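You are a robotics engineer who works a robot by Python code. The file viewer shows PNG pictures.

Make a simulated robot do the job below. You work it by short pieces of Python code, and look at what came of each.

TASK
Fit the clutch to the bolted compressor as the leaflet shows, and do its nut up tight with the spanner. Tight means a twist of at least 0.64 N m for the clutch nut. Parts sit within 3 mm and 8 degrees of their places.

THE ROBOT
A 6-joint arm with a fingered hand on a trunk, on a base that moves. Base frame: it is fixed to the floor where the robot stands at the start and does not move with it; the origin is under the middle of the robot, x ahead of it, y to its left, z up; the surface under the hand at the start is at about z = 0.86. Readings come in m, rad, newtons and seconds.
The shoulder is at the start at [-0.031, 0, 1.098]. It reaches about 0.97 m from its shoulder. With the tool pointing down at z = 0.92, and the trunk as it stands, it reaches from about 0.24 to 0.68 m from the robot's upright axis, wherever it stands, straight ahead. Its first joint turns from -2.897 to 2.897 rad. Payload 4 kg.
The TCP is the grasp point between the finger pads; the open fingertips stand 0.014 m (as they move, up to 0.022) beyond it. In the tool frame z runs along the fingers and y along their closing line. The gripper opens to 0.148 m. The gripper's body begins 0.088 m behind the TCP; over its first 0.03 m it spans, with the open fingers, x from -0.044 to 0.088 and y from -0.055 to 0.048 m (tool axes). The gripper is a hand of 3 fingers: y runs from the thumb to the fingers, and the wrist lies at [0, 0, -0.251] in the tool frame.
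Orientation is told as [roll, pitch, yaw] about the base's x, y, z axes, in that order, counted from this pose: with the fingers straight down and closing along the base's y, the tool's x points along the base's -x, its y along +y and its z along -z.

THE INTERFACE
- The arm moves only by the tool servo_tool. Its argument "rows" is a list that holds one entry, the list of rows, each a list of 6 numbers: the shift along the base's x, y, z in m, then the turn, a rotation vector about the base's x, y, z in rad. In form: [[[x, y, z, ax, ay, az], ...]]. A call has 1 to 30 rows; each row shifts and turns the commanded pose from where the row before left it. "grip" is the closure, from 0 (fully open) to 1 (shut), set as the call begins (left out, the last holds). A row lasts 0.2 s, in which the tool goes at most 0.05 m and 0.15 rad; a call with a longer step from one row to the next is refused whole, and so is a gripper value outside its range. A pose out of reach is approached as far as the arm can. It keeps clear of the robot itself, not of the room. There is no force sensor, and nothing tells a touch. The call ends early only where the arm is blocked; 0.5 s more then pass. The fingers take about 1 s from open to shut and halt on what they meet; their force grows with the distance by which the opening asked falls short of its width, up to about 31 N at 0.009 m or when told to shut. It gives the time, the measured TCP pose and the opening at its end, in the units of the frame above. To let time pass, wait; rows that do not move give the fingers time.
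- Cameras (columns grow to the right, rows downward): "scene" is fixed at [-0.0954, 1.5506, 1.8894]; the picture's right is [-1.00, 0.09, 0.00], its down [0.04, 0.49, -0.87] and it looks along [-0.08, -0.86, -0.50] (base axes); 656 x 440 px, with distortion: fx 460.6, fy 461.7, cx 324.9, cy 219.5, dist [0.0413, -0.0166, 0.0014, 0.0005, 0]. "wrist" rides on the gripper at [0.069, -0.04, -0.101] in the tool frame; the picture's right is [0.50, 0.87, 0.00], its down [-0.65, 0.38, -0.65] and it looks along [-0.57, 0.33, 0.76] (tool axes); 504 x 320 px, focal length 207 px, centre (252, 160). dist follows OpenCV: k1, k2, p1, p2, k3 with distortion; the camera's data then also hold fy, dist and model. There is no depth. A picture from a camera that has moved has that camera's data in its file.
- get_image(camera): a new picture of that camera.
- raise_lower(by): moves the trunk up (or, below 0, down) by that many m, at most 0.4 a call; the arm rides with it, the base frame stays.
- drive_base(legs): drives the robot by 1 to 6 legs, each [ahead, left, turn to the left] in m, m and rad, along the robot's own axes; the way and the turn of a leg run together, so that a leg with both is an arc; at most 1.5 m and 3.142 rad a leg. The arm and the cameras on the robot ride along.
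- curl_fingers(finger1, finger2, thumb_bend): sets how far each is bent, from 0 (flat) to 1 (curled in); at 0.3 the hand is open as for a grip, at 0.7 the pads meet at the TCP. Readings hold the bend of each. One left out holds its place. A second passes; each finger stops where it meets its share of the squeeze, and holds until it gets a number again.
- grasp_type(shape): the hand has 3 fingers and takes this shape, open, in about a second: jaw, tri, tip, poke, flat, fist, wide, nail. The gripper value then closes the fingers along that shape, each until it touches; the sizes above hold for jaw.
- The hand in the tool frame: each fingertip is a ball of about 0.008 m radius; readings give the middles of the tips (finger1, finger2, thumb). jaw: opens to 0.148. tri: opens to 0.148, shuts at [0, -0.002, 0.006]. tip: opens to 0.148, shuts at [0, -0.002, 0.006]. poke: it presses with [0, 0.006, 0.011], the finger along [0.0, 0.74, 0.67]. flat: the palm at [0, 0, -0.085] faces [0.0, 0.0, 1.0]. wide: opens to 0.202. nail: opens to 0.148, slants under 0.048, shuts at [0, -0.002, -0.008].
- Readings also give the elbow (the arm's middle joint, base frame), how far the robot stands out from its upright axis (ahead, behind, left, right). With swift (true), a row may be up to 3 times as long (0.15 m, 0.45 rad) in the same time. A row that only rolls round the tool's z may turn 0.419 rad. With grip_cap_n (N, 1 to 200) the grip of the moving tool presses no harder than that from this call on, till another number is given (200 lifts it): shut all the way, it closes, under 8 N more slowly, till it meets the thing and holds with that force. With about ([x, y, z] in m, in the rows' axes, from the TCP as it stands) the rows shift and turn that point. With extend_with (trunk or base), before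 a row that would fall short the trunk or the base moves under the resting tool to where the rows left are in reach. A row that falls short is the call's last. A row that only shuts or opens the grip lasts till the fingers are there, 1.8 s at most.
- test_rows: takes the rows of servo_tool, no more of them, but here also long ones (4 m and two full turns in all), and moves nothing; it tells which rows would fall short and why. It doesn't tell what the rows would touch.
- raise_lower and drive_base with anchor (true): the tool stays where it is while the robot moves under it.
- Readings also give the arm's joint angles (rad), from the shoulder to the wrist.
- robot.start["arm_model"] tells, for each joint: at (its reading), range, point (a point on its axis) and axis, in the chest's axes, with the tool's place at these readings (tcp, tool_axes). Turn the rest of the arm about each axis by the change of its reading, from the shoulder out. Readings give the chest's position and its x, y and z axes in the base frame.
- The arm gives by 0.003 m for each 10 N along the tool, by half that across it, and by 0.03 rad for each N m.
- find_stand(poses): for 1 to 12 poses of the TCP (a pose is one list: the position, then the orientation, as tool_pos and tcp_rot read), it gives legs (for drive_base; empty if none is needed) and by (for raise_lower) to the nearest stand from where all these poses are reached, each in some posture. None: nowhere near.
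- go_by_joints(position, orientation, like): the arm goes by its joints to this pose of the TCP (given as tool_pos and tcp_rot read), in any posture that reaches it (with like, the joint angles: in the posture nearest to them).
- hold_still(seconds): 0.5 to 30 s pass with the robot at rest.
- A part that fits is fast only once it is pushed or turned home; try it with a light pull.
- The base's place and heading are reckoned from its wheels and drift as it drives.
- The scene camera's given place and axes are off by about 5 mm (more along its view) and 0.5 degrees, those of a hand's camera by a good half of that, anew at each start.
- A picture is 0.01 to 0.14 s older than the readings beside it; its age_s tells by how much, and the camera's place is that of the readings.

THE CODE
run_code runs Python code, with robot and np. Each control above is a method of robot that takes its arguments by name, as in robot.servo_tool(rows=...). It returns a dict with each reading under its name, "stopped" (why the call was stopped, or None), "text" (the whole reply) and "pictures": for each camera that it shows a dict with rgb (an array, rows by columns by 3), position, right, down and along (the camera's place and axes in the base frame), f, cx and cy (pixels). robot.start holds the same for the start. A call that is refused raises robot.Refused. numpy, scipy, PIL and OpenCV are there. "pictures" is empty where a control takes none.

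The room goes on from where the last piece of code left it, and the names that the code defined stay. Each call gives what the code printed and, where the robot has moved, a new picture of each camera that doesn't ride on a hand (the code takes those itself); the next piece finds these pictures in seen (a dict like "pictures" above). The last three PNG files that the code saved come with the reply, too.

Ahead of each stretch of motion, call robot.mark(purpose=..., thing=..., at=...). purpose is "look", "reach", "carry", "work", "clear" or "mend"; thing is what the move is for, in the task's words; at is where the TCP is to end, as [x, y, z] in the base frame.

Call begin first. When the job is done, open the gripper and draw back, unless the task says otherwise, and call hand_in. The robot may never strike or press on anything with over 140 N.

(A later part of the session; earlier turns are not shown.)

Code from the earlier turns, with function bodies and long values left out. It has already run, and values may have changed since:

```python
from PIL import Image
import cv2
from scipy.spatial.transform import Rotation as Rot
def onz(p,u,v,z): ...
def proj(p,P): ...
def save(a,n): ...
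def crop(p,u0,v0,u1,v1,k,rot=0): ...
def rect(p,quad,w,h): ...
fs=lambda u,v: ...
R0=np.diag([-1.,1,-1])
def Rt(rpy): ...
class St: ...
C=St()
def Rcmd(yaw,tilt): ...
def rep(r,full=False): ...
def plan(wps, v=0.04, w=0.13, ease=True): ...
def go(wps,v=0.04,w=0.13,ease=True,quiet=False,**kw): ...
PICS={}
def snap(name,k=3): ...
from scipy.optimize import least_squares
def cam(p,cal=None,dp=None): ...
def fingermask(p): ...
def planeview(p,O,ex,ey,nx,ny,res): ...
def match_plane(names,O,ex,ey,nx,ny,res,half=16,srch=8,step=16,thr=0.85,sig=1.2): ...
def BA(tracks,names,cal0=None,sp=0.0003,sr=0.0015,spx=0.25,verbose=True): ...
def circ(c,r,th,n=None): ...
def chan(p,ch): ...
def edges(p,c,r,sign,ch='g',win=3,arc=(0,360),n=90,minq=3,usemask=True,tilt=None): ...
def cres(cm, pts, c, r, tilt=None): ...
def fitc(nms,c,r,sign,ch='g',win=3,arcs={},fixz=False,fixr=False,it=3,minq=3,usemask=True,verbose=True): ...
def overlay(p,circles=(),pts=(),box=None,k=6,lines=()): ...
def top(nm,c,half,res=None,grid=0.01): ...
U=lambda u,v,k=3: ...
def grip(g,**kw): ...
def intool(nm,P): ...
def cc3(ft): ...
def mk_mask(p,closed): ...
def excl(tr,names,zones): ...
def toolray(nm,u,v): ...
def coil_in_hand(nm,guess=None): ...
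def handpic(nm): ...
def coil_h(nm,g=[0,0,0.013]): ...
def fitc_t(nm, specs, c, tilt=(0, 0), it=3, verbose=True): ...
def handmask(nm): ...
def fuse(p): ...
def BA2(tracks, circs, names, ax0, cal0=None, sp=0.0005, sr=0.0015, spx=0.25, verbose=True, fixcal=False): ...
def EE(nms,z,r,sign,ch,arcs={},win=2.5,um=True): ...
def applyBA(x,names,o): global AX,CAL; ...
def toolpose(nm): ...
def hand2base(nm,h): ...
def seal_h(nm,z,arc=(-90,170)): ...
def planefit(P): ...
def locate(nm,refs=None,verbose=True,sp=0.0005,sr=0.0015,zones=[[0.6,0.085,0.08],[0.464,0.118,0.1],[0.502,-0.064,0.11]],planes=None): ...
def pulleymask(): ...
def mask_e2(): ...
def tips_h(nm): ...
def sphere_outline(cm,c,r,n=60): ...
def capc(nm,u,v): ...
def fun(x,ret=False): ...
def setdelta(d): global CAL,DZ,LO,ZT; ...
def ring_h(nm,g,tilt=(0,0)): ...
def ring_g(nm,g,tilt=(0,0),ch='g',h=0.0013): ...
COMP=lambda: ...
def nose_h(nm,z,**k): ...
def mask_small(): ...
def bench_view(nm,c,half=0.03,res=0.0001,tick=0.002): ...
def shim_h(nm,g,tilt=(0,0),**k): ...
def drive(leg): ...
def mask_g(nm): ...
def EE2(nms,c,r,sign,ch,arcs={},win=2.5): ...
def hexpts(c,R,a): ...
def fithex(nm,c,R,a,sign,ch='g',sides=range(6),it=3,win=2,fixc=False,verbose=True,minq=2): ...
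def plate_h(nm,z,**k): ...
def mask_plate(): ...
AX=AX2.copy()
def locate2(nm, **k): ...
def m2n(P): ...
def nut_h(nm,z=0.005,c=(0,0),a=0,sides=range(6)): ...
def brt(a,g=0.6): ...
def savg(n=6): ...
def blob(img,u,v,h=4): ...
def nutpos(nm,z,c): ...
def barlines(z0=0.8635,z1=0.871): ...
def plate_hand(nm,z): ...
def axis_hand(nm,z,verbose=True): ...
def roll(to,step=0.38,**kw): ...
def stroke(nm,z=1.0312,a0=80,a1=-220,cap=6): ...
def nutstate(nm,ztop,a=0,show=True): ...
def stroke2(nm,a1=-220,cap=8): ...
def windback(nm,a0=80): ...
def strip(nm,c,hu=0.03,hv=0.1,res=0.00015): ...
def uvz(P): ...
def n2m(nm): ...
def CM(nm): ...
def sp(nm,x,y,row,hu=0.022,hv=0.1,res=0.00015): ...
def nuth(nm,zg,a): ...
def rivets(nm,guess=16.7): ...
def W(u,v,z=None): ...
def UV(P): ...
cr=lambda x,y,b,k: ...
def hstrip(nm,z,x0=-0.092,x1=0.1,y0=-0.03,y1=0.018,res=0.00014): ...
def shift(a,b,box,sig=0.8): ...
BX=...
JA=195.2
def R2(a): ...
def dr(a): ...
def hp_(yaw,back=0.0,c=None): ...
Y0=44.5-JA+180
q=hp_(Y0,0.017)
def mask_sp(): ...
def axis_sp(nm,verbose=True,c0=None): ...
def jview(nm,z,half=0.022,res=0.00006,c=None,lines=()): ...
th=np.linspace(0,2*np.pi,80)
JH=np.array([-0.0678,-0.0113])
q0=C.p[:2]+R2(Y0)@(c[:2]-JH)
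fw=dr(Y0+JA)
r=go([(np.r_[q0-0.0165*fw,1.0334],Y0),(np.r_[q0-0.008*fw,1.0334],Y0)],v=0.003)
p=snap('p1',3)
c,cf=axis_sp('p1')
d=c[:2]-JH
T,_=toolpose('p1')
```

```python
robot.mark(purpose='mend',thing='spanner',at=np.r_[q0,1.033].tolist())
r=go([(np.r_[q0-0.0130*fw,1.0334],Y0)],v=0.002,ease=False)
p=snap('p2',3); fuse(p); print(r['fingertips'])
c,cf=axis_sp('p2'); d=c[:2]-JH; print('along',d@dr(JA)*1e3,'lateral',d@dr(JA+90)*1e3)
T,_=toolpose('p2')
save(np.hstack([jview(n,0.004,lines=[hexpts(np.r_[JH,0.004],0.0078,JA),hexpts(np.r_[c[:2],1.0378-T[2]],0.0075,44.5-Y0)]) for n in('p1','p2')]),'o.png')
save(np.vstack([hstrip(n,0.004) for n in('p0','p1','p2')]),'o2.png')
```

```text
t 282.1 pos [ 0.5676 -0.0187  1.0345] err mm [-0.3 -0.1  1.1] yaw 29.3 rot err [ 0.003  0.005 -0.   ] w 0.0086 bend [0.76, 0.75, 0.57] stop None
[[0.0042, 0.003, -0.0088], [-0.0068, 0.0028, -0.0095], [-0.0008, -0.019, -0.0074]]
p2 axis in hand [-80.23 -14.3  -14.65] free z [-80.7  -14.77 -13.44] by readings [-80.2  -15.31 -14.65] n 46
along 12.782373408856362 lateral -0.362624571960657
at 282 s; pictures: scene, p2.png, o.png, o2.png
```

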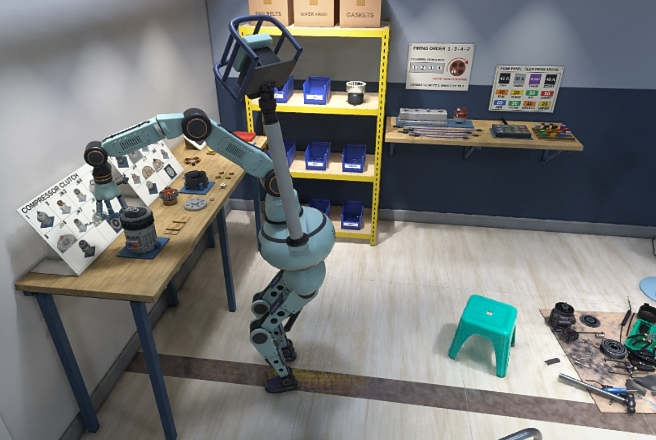

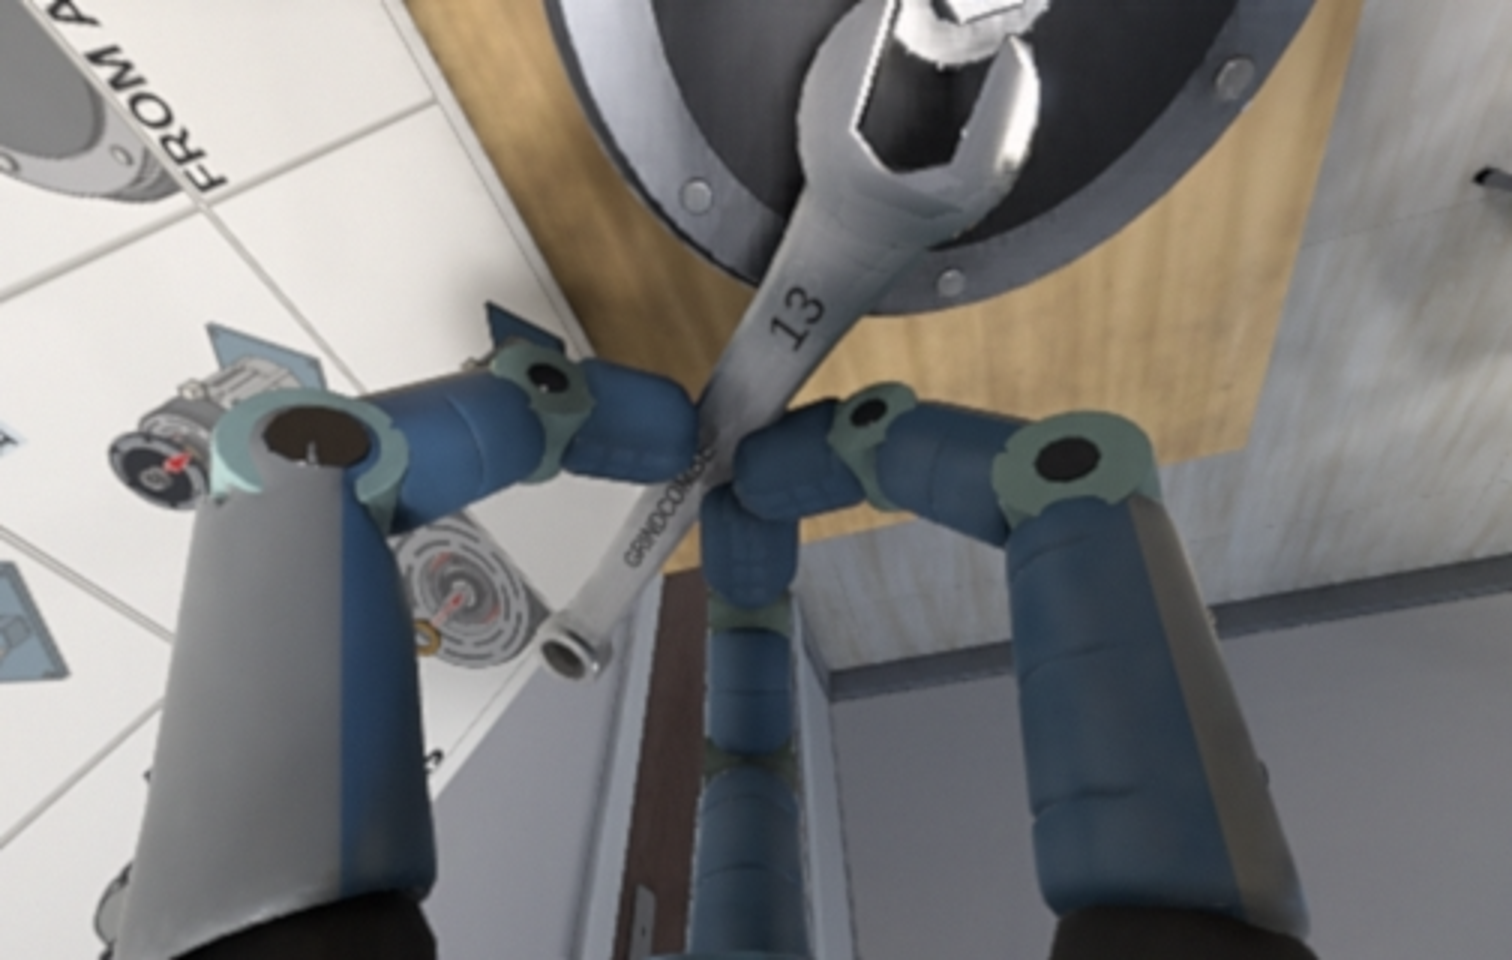

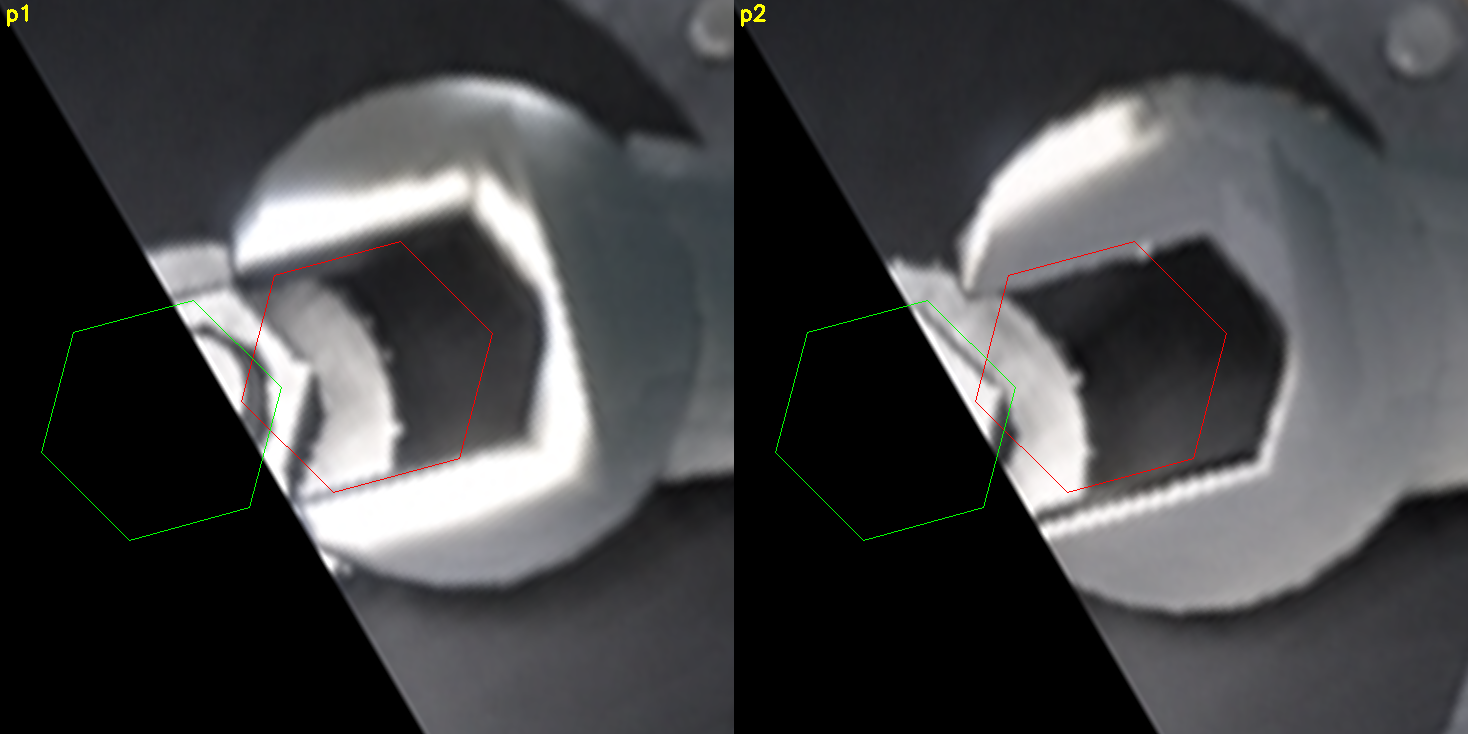

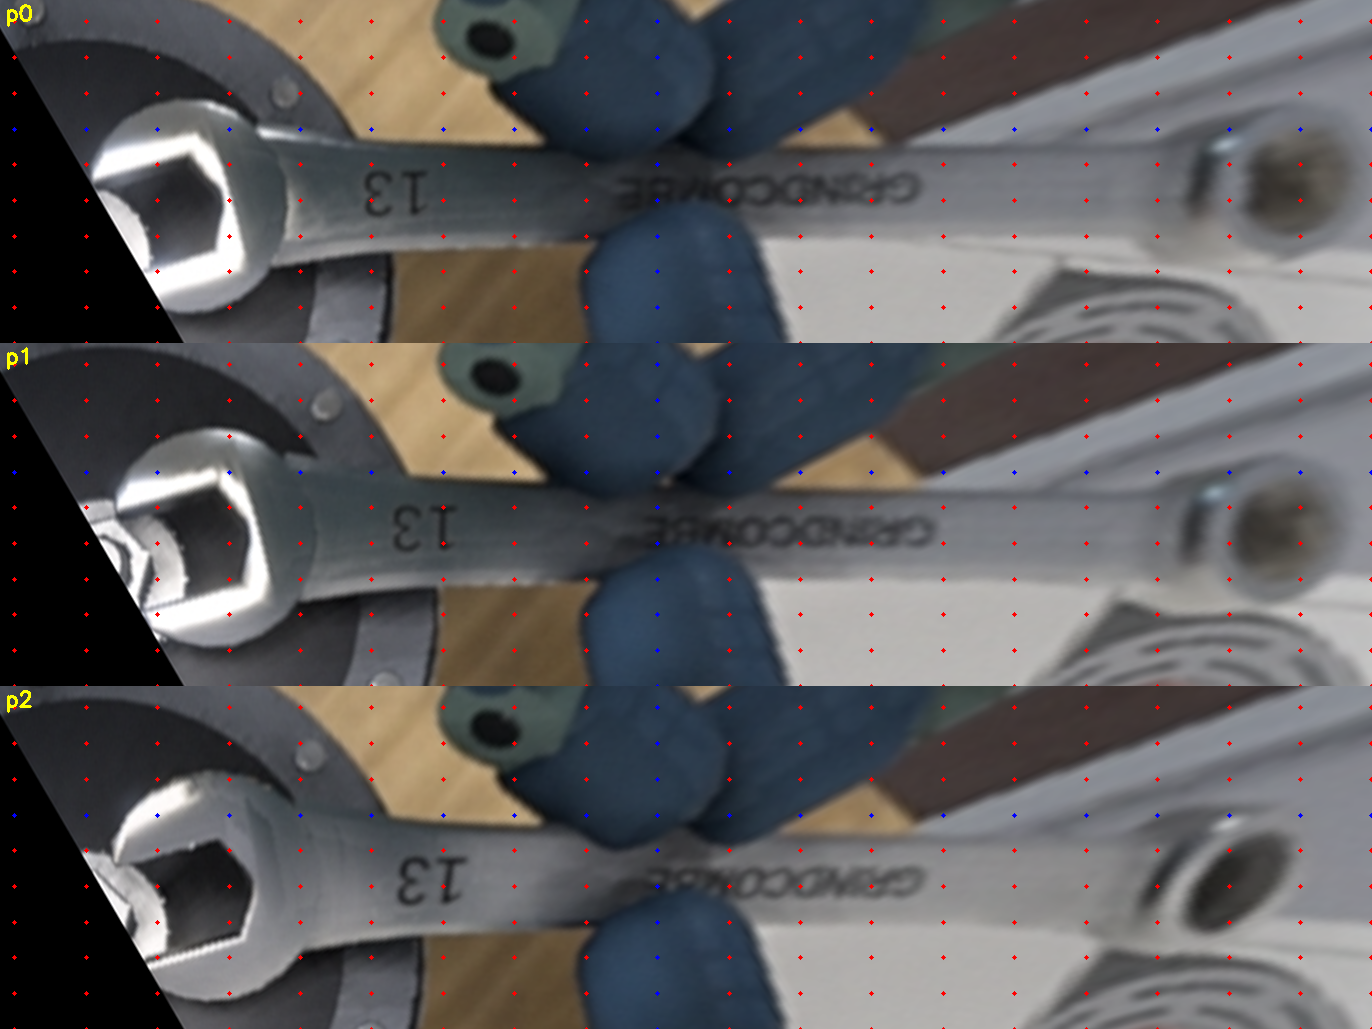

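```python
r=robot.hold_still(seconds=0.5); rep(r)
p=snap('p3',0); fuse(p)
BX2=dict(BX); BX2['13']=(254,92,278,120); BX2['head']=(268,45,330,80); BX2['ring']=(176,208,204,228)
print({k:shift('p2','p3',v).tolist() for k,v in BX2.items()})
def sxy(x,y,row,z): return np.array([-0.092+x*0.00014,0.018-(y-343*row)*0.00014,z])
# model points (hand frame of o5): jaw corners, throat, jaw tip, '3', '1', G, ring centre
h5=cam(PICS['Ho5'])
def onm(x,y,z): return onz(h5,*proj(h5,sxy(x,y,0,0.0049))[0],z)
MOD=np.array([onm(185,135,0.0046),onm(223,178,0.0046),onm(216,230,0.0046),onm(88,158,0.0040),onm(378,171,0.0049),onm(414,171,0.0049),onm(902,163,0.0058),onm(1282,150,0.0075)])
print(MOD*1e3)
def sp_pose(nm,pts,row,z=0.004):
    hp=cam(PICS['H'+nm]); uv=np.array([proj(hp,sxy(x,y,row,z))[0] for x,y in pts])
    f=lambda x:(proj(hp,Rot.from_rotvec(x[3:]).apply(MOD-[0,-0.0055,0.003])+[0,-0.0055,0.003]+x[:3])-uv).ravel()
    s=least_squares(f,np.zeros(6),x_scale=[.001]*3+[.01]*3); print(nm,'shift mm',np.round(s.x[:3]*1e3,1),'rot deg',np.round(np.degrees(s.x[3:]),1),'res',np.round(np.abs(s.fun).mean(),2)); return s.x
x0=sp_pose('p0',[(186,156),(225,199),(218,251),(92,180),(380,193),(416,193),(905,186),(1294,180)],0)
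x1=sp_pose('p1',[(217,486),(249,530),(246,587),(117,510),(409,529),(445,529),(920,532),(1284,528)],1)
x2=sp_pose('p2',[(221,840),(253,885),(245,938),(117,862),(416,881),(452,881),(908,883),(1236,883)],2)
```

```text
t 282.6 pos [ 0.5675 -0.0187  1.0346] err mm [-0.4 -0.1  1.2] yaw 29.3 rot err [ 0.003  0.005 -0.   ] w 0.0072 bend [0.76, 0.75, 0.57] stop None
{'thumb knuckle': [1.4, 0.21, 1.0], 'thumb joint': [0.67, 0.1, 0.99], 'f1 knuckle': [-1.39, -0.17, 1.0], 'f1 joint': [-1.08, -0.41, 0.99], '13': [-1.45, -0.29, 0.95], 'text': [-0.09, -0.44, 0.98], 'head': [-2.29, -0.74, 0.97], 'ring': [1.2, -1.94, 0.94]}
[[-66.0931  -0.7781   4.6   ]
 [-60.7556  -6.818    4.6   ]
 [-61.7388 -14.122    4.6   ]
 [-79.7937  -3.7862   4.    ]
 [-39.08    -5.94     4.9   ]
 [-34.04    -5.94     4.9   ]
 [ 33.2667  -5.1469   5.8   ]
 [ 83.0328  -3.9964   7.5   ]]
p0 shift mm [ 0.4 -3.3 -1. ] rot deg [-0.4 -0.6 -0.5] res 0.23
p1 shift mm [ 4.1 -2.4 -1.4] rot deg [ 5.7  1.3 -0.8] res 0.35
p2 shift mm [ 4.1 -2.6 -1.2] rot deg [34.3  4.2 -0.5] res 0.33
at 283 s; pictures: scene
```

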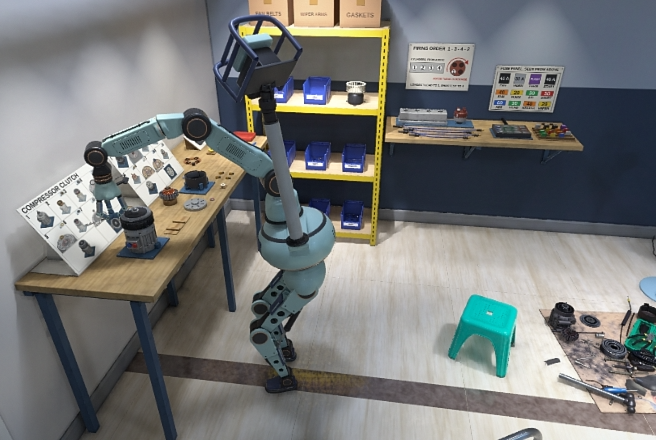

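```python
P0_=C.p.copy(); Rh=R2(Y0)
steps=[(1,-16,8),(-22,-17,2),(-35,-7,0),(-22,-2.5,-3),(-3,0,-9)]
tgt=P0_+np.r_[Rh@np.sum(steps,0)[:2],np.sum(steps,0)[2]]/1e3
robot.mark(purpose='mend',thing='spanner',at=tgt.tolist())
rows=[np.r_[Rh@np.array(s[:2])/1e3,s[2]/1e3,0,0,0].tolist() for s in steps]
r=robot.servo_tool(rows=[rows]); C.p=tgt; rep(r); print(r['fingertips'])
p=snap('p4',3); fuse(p)
```

```text
t 284.1 pos [ 0.5184 -0.0951  1.031 ] err mm [ 0.3  0.2 -0.4] yaw 29.3 rot err [0.006 0.005 0.001] w 0.0043 bend [0.77, 0.76, 0.59] stop None
[[0.0041, -0.0003, -0.0099], [-0.0055, 0.0008, -0.011], [0.0003, -0.0163, -0.0076]]
at 284 s; pictures: scene, p4.png
```

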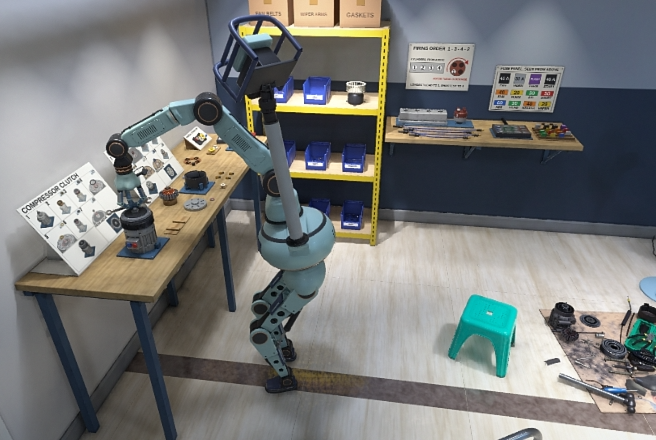

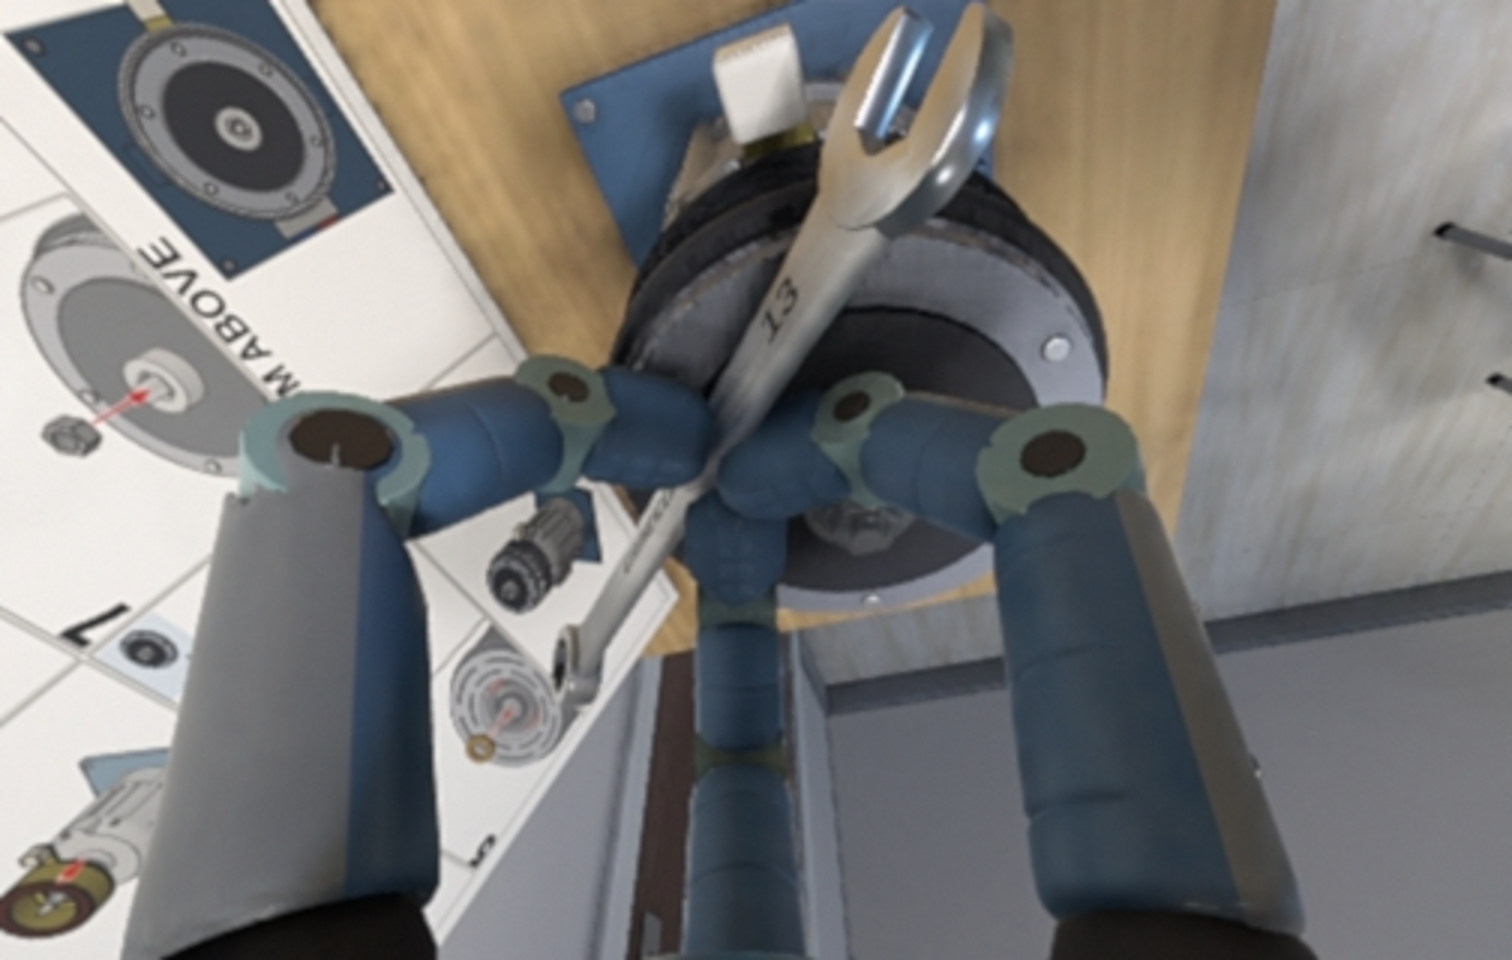

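```python
hp=cam(PICS[handpic('p4')])
save(brt(crop(PICS['p4'],170,0,350,245,5),0.85),'o.png')
def sp_pose_px(nm,idx,uv,x0=np.zeros(6),extra=None):
    hp=cam(PICS[handpic(nm)]); M=MOD[idx]; cen=np.array([0,-0.0055,0.003])
    tf=lambda x,M:Rot.from_rotvec(x[3:]).apply(M-cen)+cen+x[:3]
    s=least_squares(lambda x:(proj(hp,tf(x,M))-uv).ravel(),x0,x_scale=[.001]*3+[.01]*3)
    print(nm,'shift mm',np.round(s.x[:3]*1e3,1),'rpy deg',np.round(Rot.from_rotvec(s.x[3:]).as_euler('xyz',True),1),'res',np.round(np.abs(s.fun).mean(),2)); return s.x,tf
uv=np.array([U(893,149),U(868,152),U(856,128),U(972,6),U(787,297),U(772,323),U(629,567),U(561,665)])
x4,tf=sp_pose_px('p4',list(range(8)),uv,np.r_[0.004,-0.002,0,1.3,0,0])
EXT=np.array([[-0.0665,-0.0235,0.002],[0.083,-0.0145,0.003],[0,-0.0125,0.003],[0,0.001,0.003],[0.003,-0.0055,0.003]])
print(np.round(tf(x4,EXT)*1e3,1))
```

```text
p4 shift mm [ 4.2 -3.4  1.2] rpy deg [80.2  3.2  3.5] res 1.11
[[-62.9 -15.2 -10. ]
 [ 86.6  -5.4  -9.4]
 [  3.9 -10.1  -2.7]
 [  4.5  -7.8  10.6]
 [  7.2  -8.7   4. ]]
at 284 s; pictures: o.png
```

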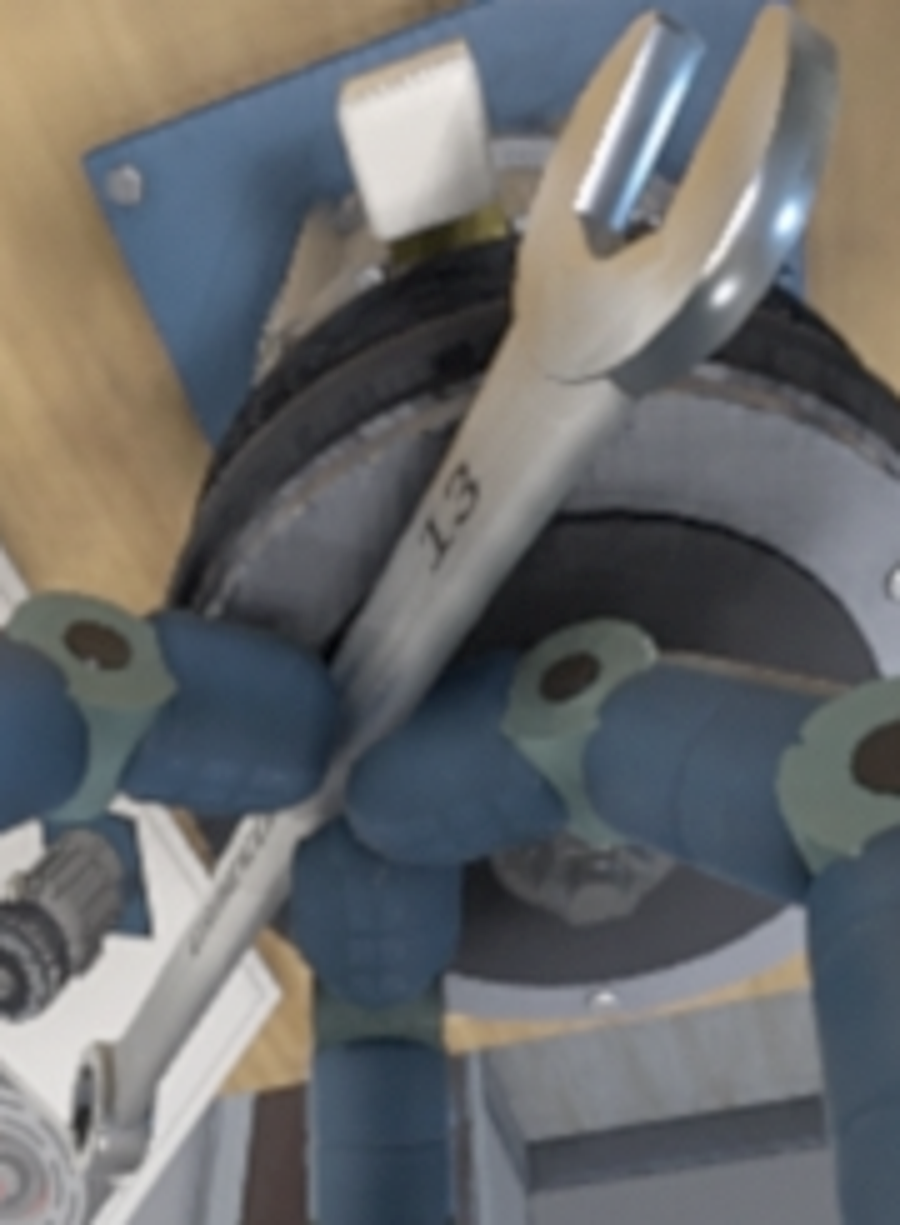

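```python
TL=-np.radians(15)*np.r_[dr(Y0),0]
robot.mark(purpose='mend',thing='spanner',at=W(0.058,-0.198,0.866).tolist())
r=go([(W(0.022,-0.035,1.052),Y0,np.zeros(3)),(W(0.05,-0.15,1.045),Y0,0.3*TL),(W(0.058,-0.195,0.98),Y0,0.7*TL),(W(0.058,-0.198,0.90),Y0,TL),(W(0.058,-0.198,0.876),Y0,TL)],v=0.028,w=0.1)
p=snap('p5',3); fuse(p); print(r['fingertips'])
```

```text
t 287.4 pos [ 0.5173 -0.2785  0.8753] err mm [ 0.4 -1.  -0.7] yaw 29.3 rot err [-0.003  0.004  0.001] w 0.0019 bend [0.76, 0.76, 0.59] stop None
[[0.0039, 0.0001, -0.0091], [-0.0059, 0.0002, -0.009], [-0.0005, -0.0147, -0.0078]]
at 287 s; pictures: scene, p5.png
```

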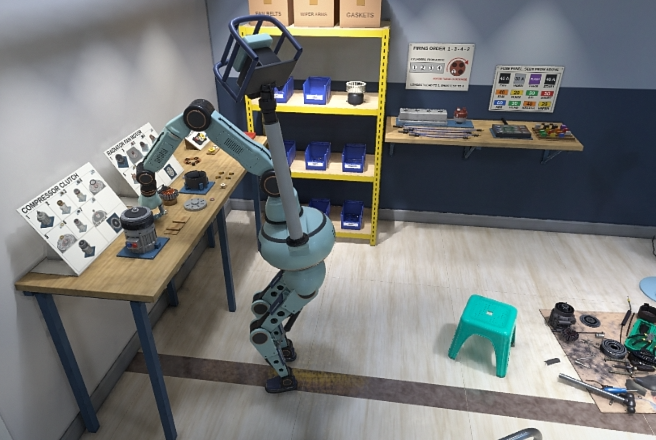

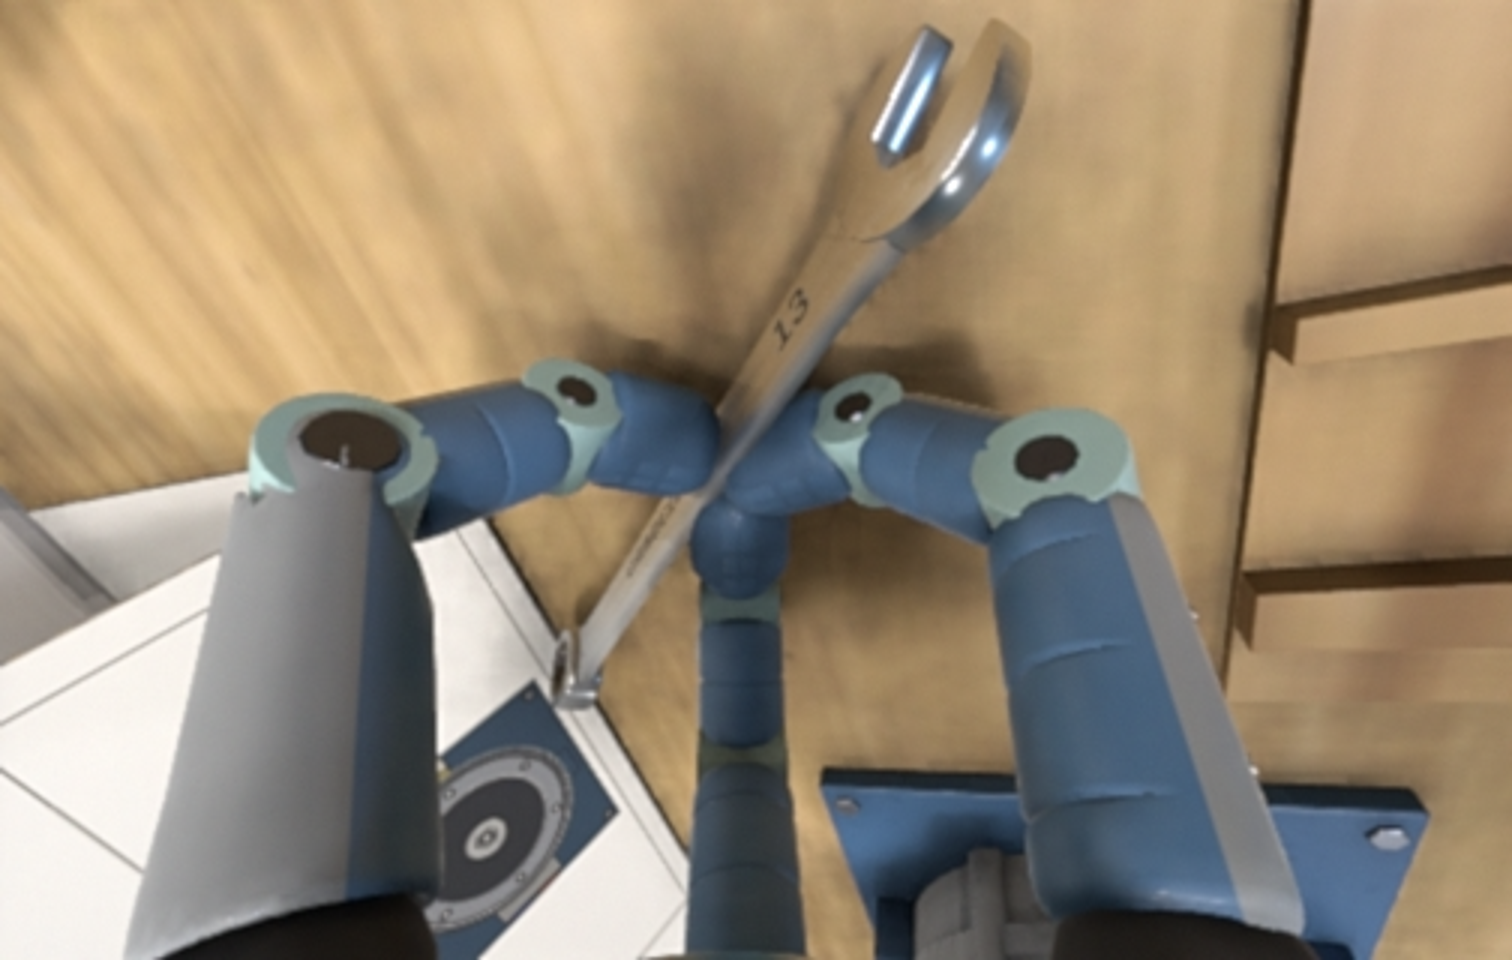

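```python
q=W(0.052,-0.198); ey_=dr(Y0+90)
r=go([(np.r_[q,0.8645],Y0,TL)],v=0.004)
p=snap('p6',0); fuse(p)
r=go([(np.r_[q+0.004*ey_,0.8655],Y0,TL),(np.r_[q+0.014*ey_,0.867],Y0,0.6*TL),(np.r_[q+0.016*ey_,0.882],Y0,0*TL)],v=0.004,w=0.05,ease=False,grip=0.76)
p=snap('p7',3); fuse(p); print(r['fingertips'])
save(np.vstack([hstrip('p7',0.865-toolpose('p7')[0][2],y0=-0.045,y1=0.03)]),'o.png')
```

```text
t 288.7 pos [ 0.5107 -0.2773  0.8662] err mm [-0.3 -1.2  1.7] yaw 29.3 rot err [-0.003  0.002  0.001] w 0.0022 bend [0.76, 0.76, 0.59] stop None
t 290.7 pos [ 0.5037 -0.2635  0.8819] err mm [ 0.5 -1.3 -0.1] yaw 29.3 rot err [0.002 0.003 0.002] w 0.036 bend [0.65, 0.65, 0.53] stop None
[[0.0224, 0.013, -0.0081], [-0.0223, 0.0133, -0.0078], [-0.0002, -0.0268, -0.0075]]
at 291 s; pictures: scene, p7.png, o.png
```

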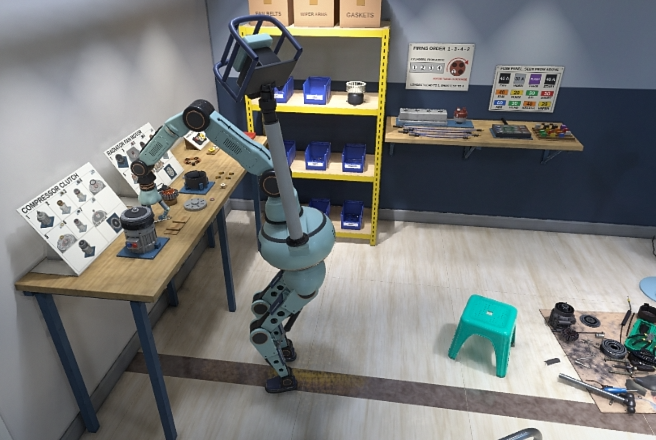

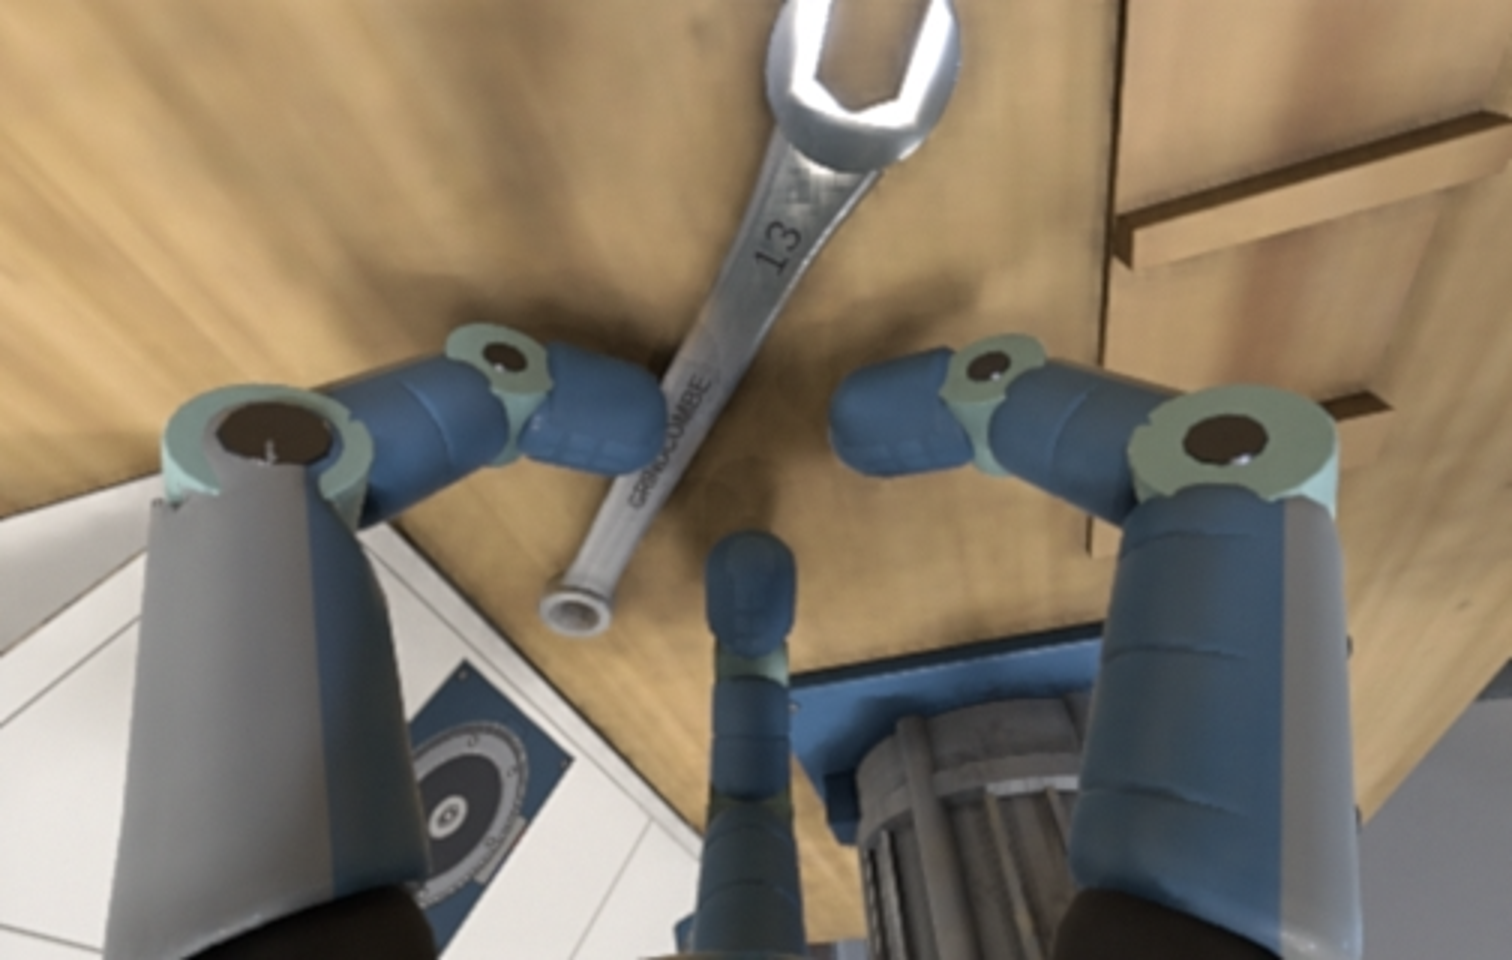

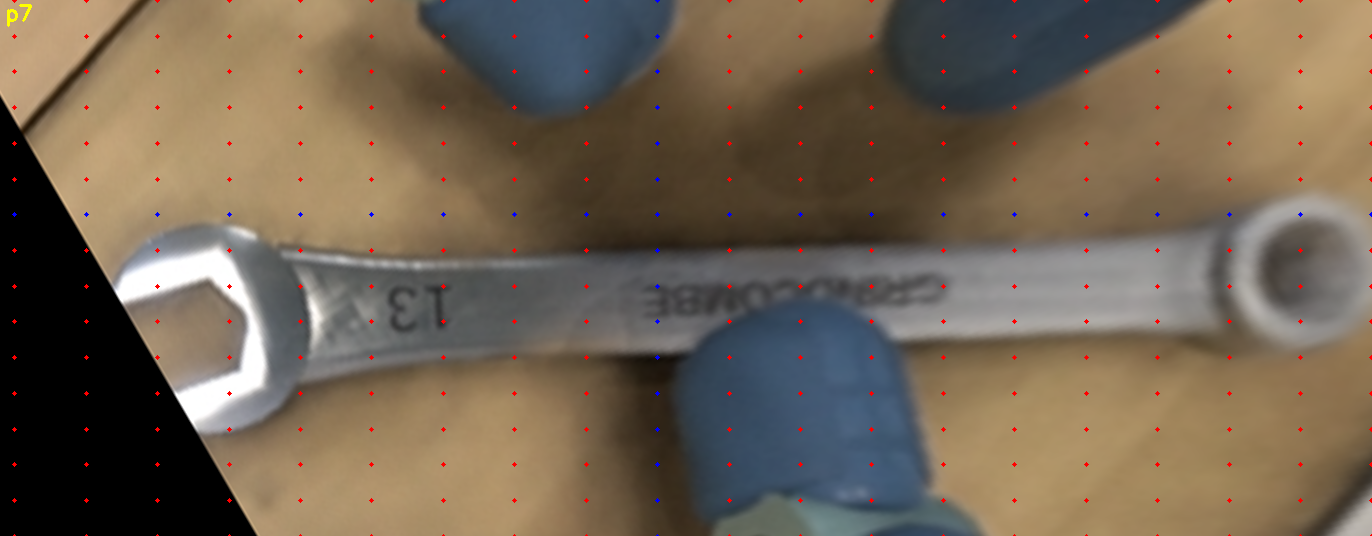

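```python
Y1=Y0+1.4; G2=C.p[:2]+R2(Y0)@[0.0045,-0.0059]
r=go([(np.r_[G2,0.871],Y1),(np.r_[G2,0.8593],Y1)],v=0.006,grip=0.785)
p=snap('q0',0); fuse(p)
r=grip(1.0,grip_cap_n=10)
r=robot.hold_still(seconds=0.5); rep(r); print(r['fingertips'])
p=snap('q1',0); fuse(p)
r=go([(np.r_[G2,0.8675],Y1)],v=0.003)
p=snap('q2',3); fuse(p); print(r['fingertips'])
save(np.vstack([hstrip('q0',0.0049),hstrip('q1',0.004),hstrip('q2',0.004)]),'o.png')
```

```text
t 292.2 pos [ 0.5093 -0.2661  0.8589] err mm [-0.7 -1.  -0.4] yaw 30.7 rot err [0.001 0.005 0.   ] w 0.0317 bend [0.66, 0.66, 0.55] stop None
t 293.3 pos [ 0.5091 -0.2658  0.8591] err mm [-0.9 -0.7 -0.2] yaw 30.7 rot err [0.001 0.005 0.   ] w 0.0159 bend [0.72, 0.72, 0.56] stop None
[[0.0114, 0.006, -0.0081], [-0.0105, 0.0051, -0.0079], [0.0009, -0.02, -0.0081]]
t 293.8 pos [ 0.5096 -0.265   0.8606] err mm [-0.4  0.1  1.3] yaw 30.7 rot err [0.001 0.005 0.   ] w 0.0094 bend [0.74, 0.74, 0.56] stop None
[[0.0067, 0.0041, -0.007], [-0.0073, 0.0035, -0.0076], [-0.0003, -0.0211, -0.0064]]
t 295.2 pos [ 0.5096 -0.2659  0.867 ] err mm [-0.4 -0.8 -0.5] yaw 30.7 rot err [0.001 0.005 0.   ] w 0.0092 bend [0.74, 0.75, 0.57] stop None
[[0.0067, 0.0042, -0.0083], [-0.007, 0.0041, -0.0077], [-0.0002, -0.0193, -0.0077]]
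at 295 s; pictures: scene, q2.png, o.png
```

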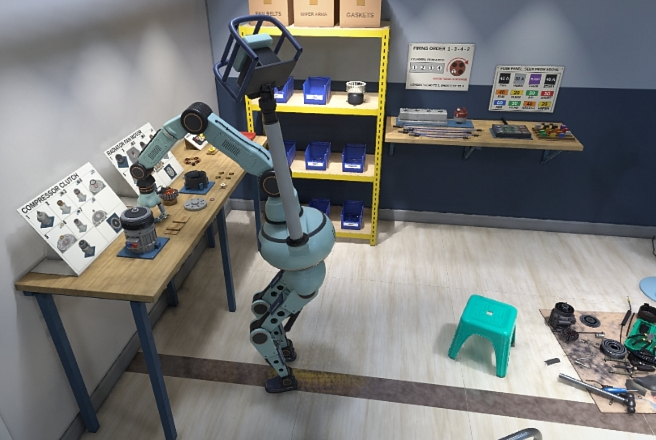

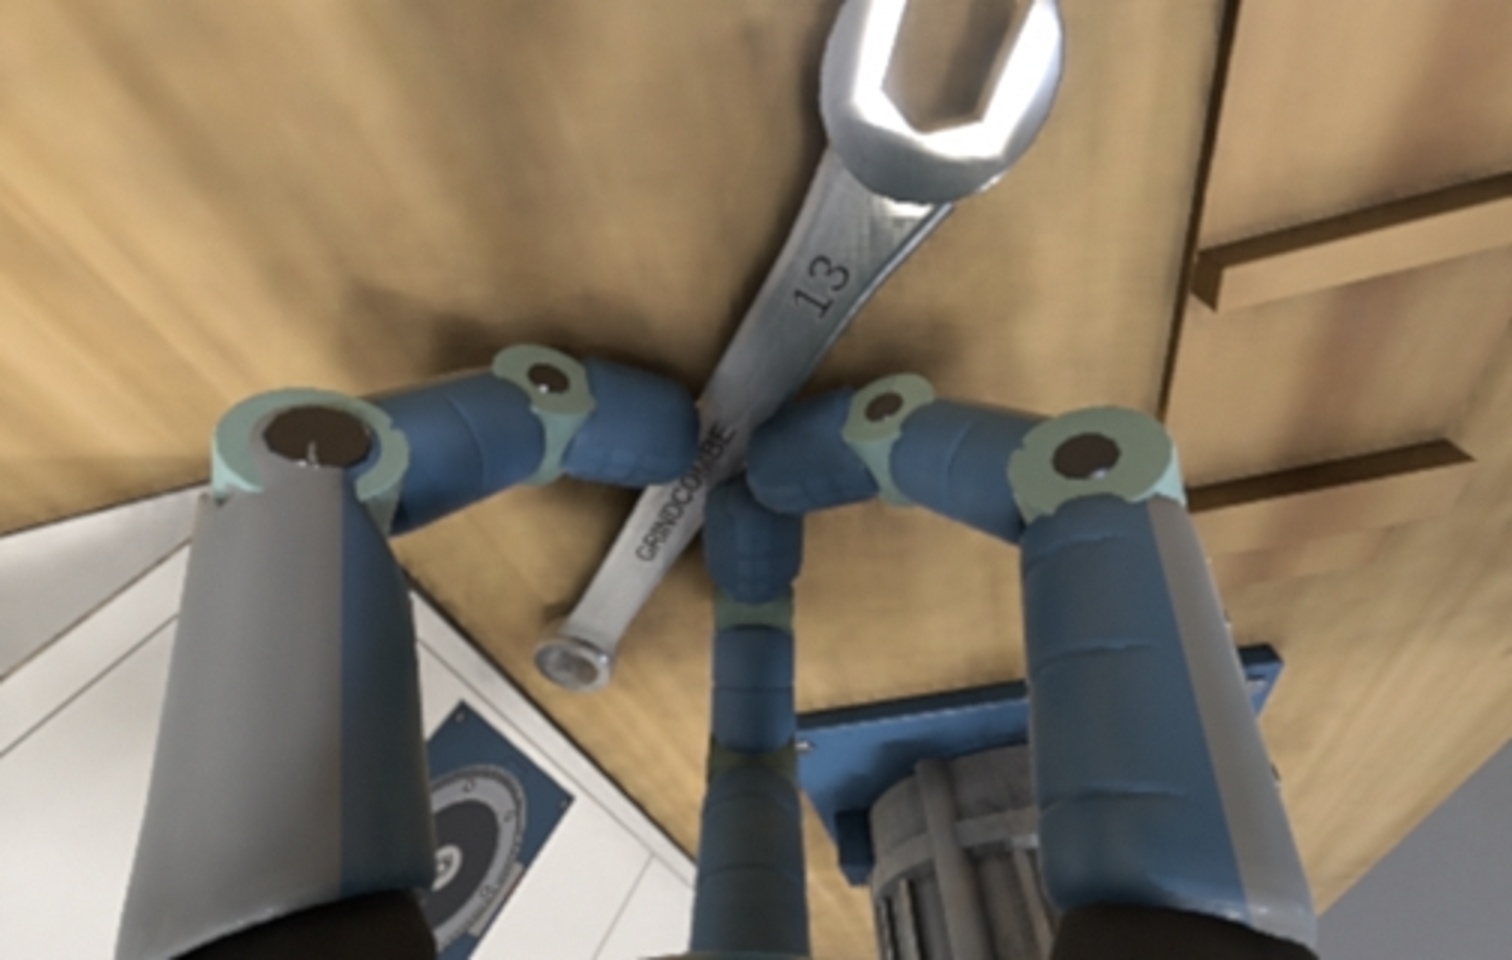

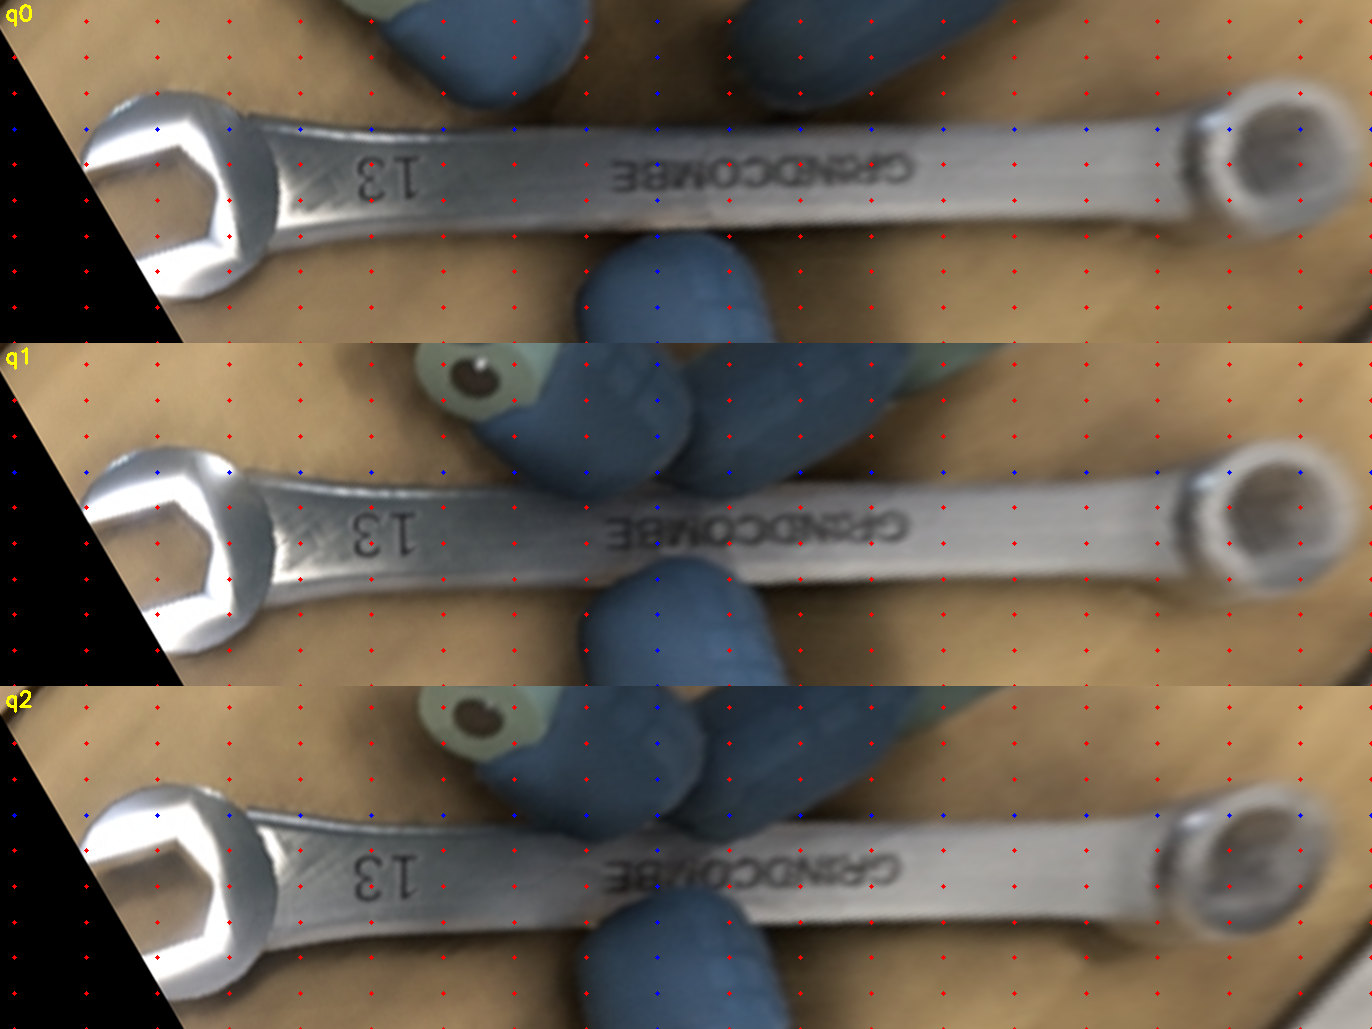

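```python
import inspect
p=snap('q3',3)
S=savg(6); save(np.array(Image.fromarray(S['rgb']).resize((1312,880),Image.BICUBIC)),'sc.png')
save(hstrip('q3',0.004),'hs.png')
print(MOD)
```

```text
[[-0.0661 -0.0008  0.0046]
 [-0.0608 -0.0068  0.0046]
 [-0.0617 -0.0141  0.0046]
 [-0.0798 -0.0038  0.004 ]
 [-0.0391 -0.0059  0.0049]
 [-0.034  -0.0059  0.0049]
 [ 0.0333 -0.0051  0.0058]
 [ 0.083  -0.004   0.0075]]
at 295 s; pictures: q3.png, sc.png, hs.png
```

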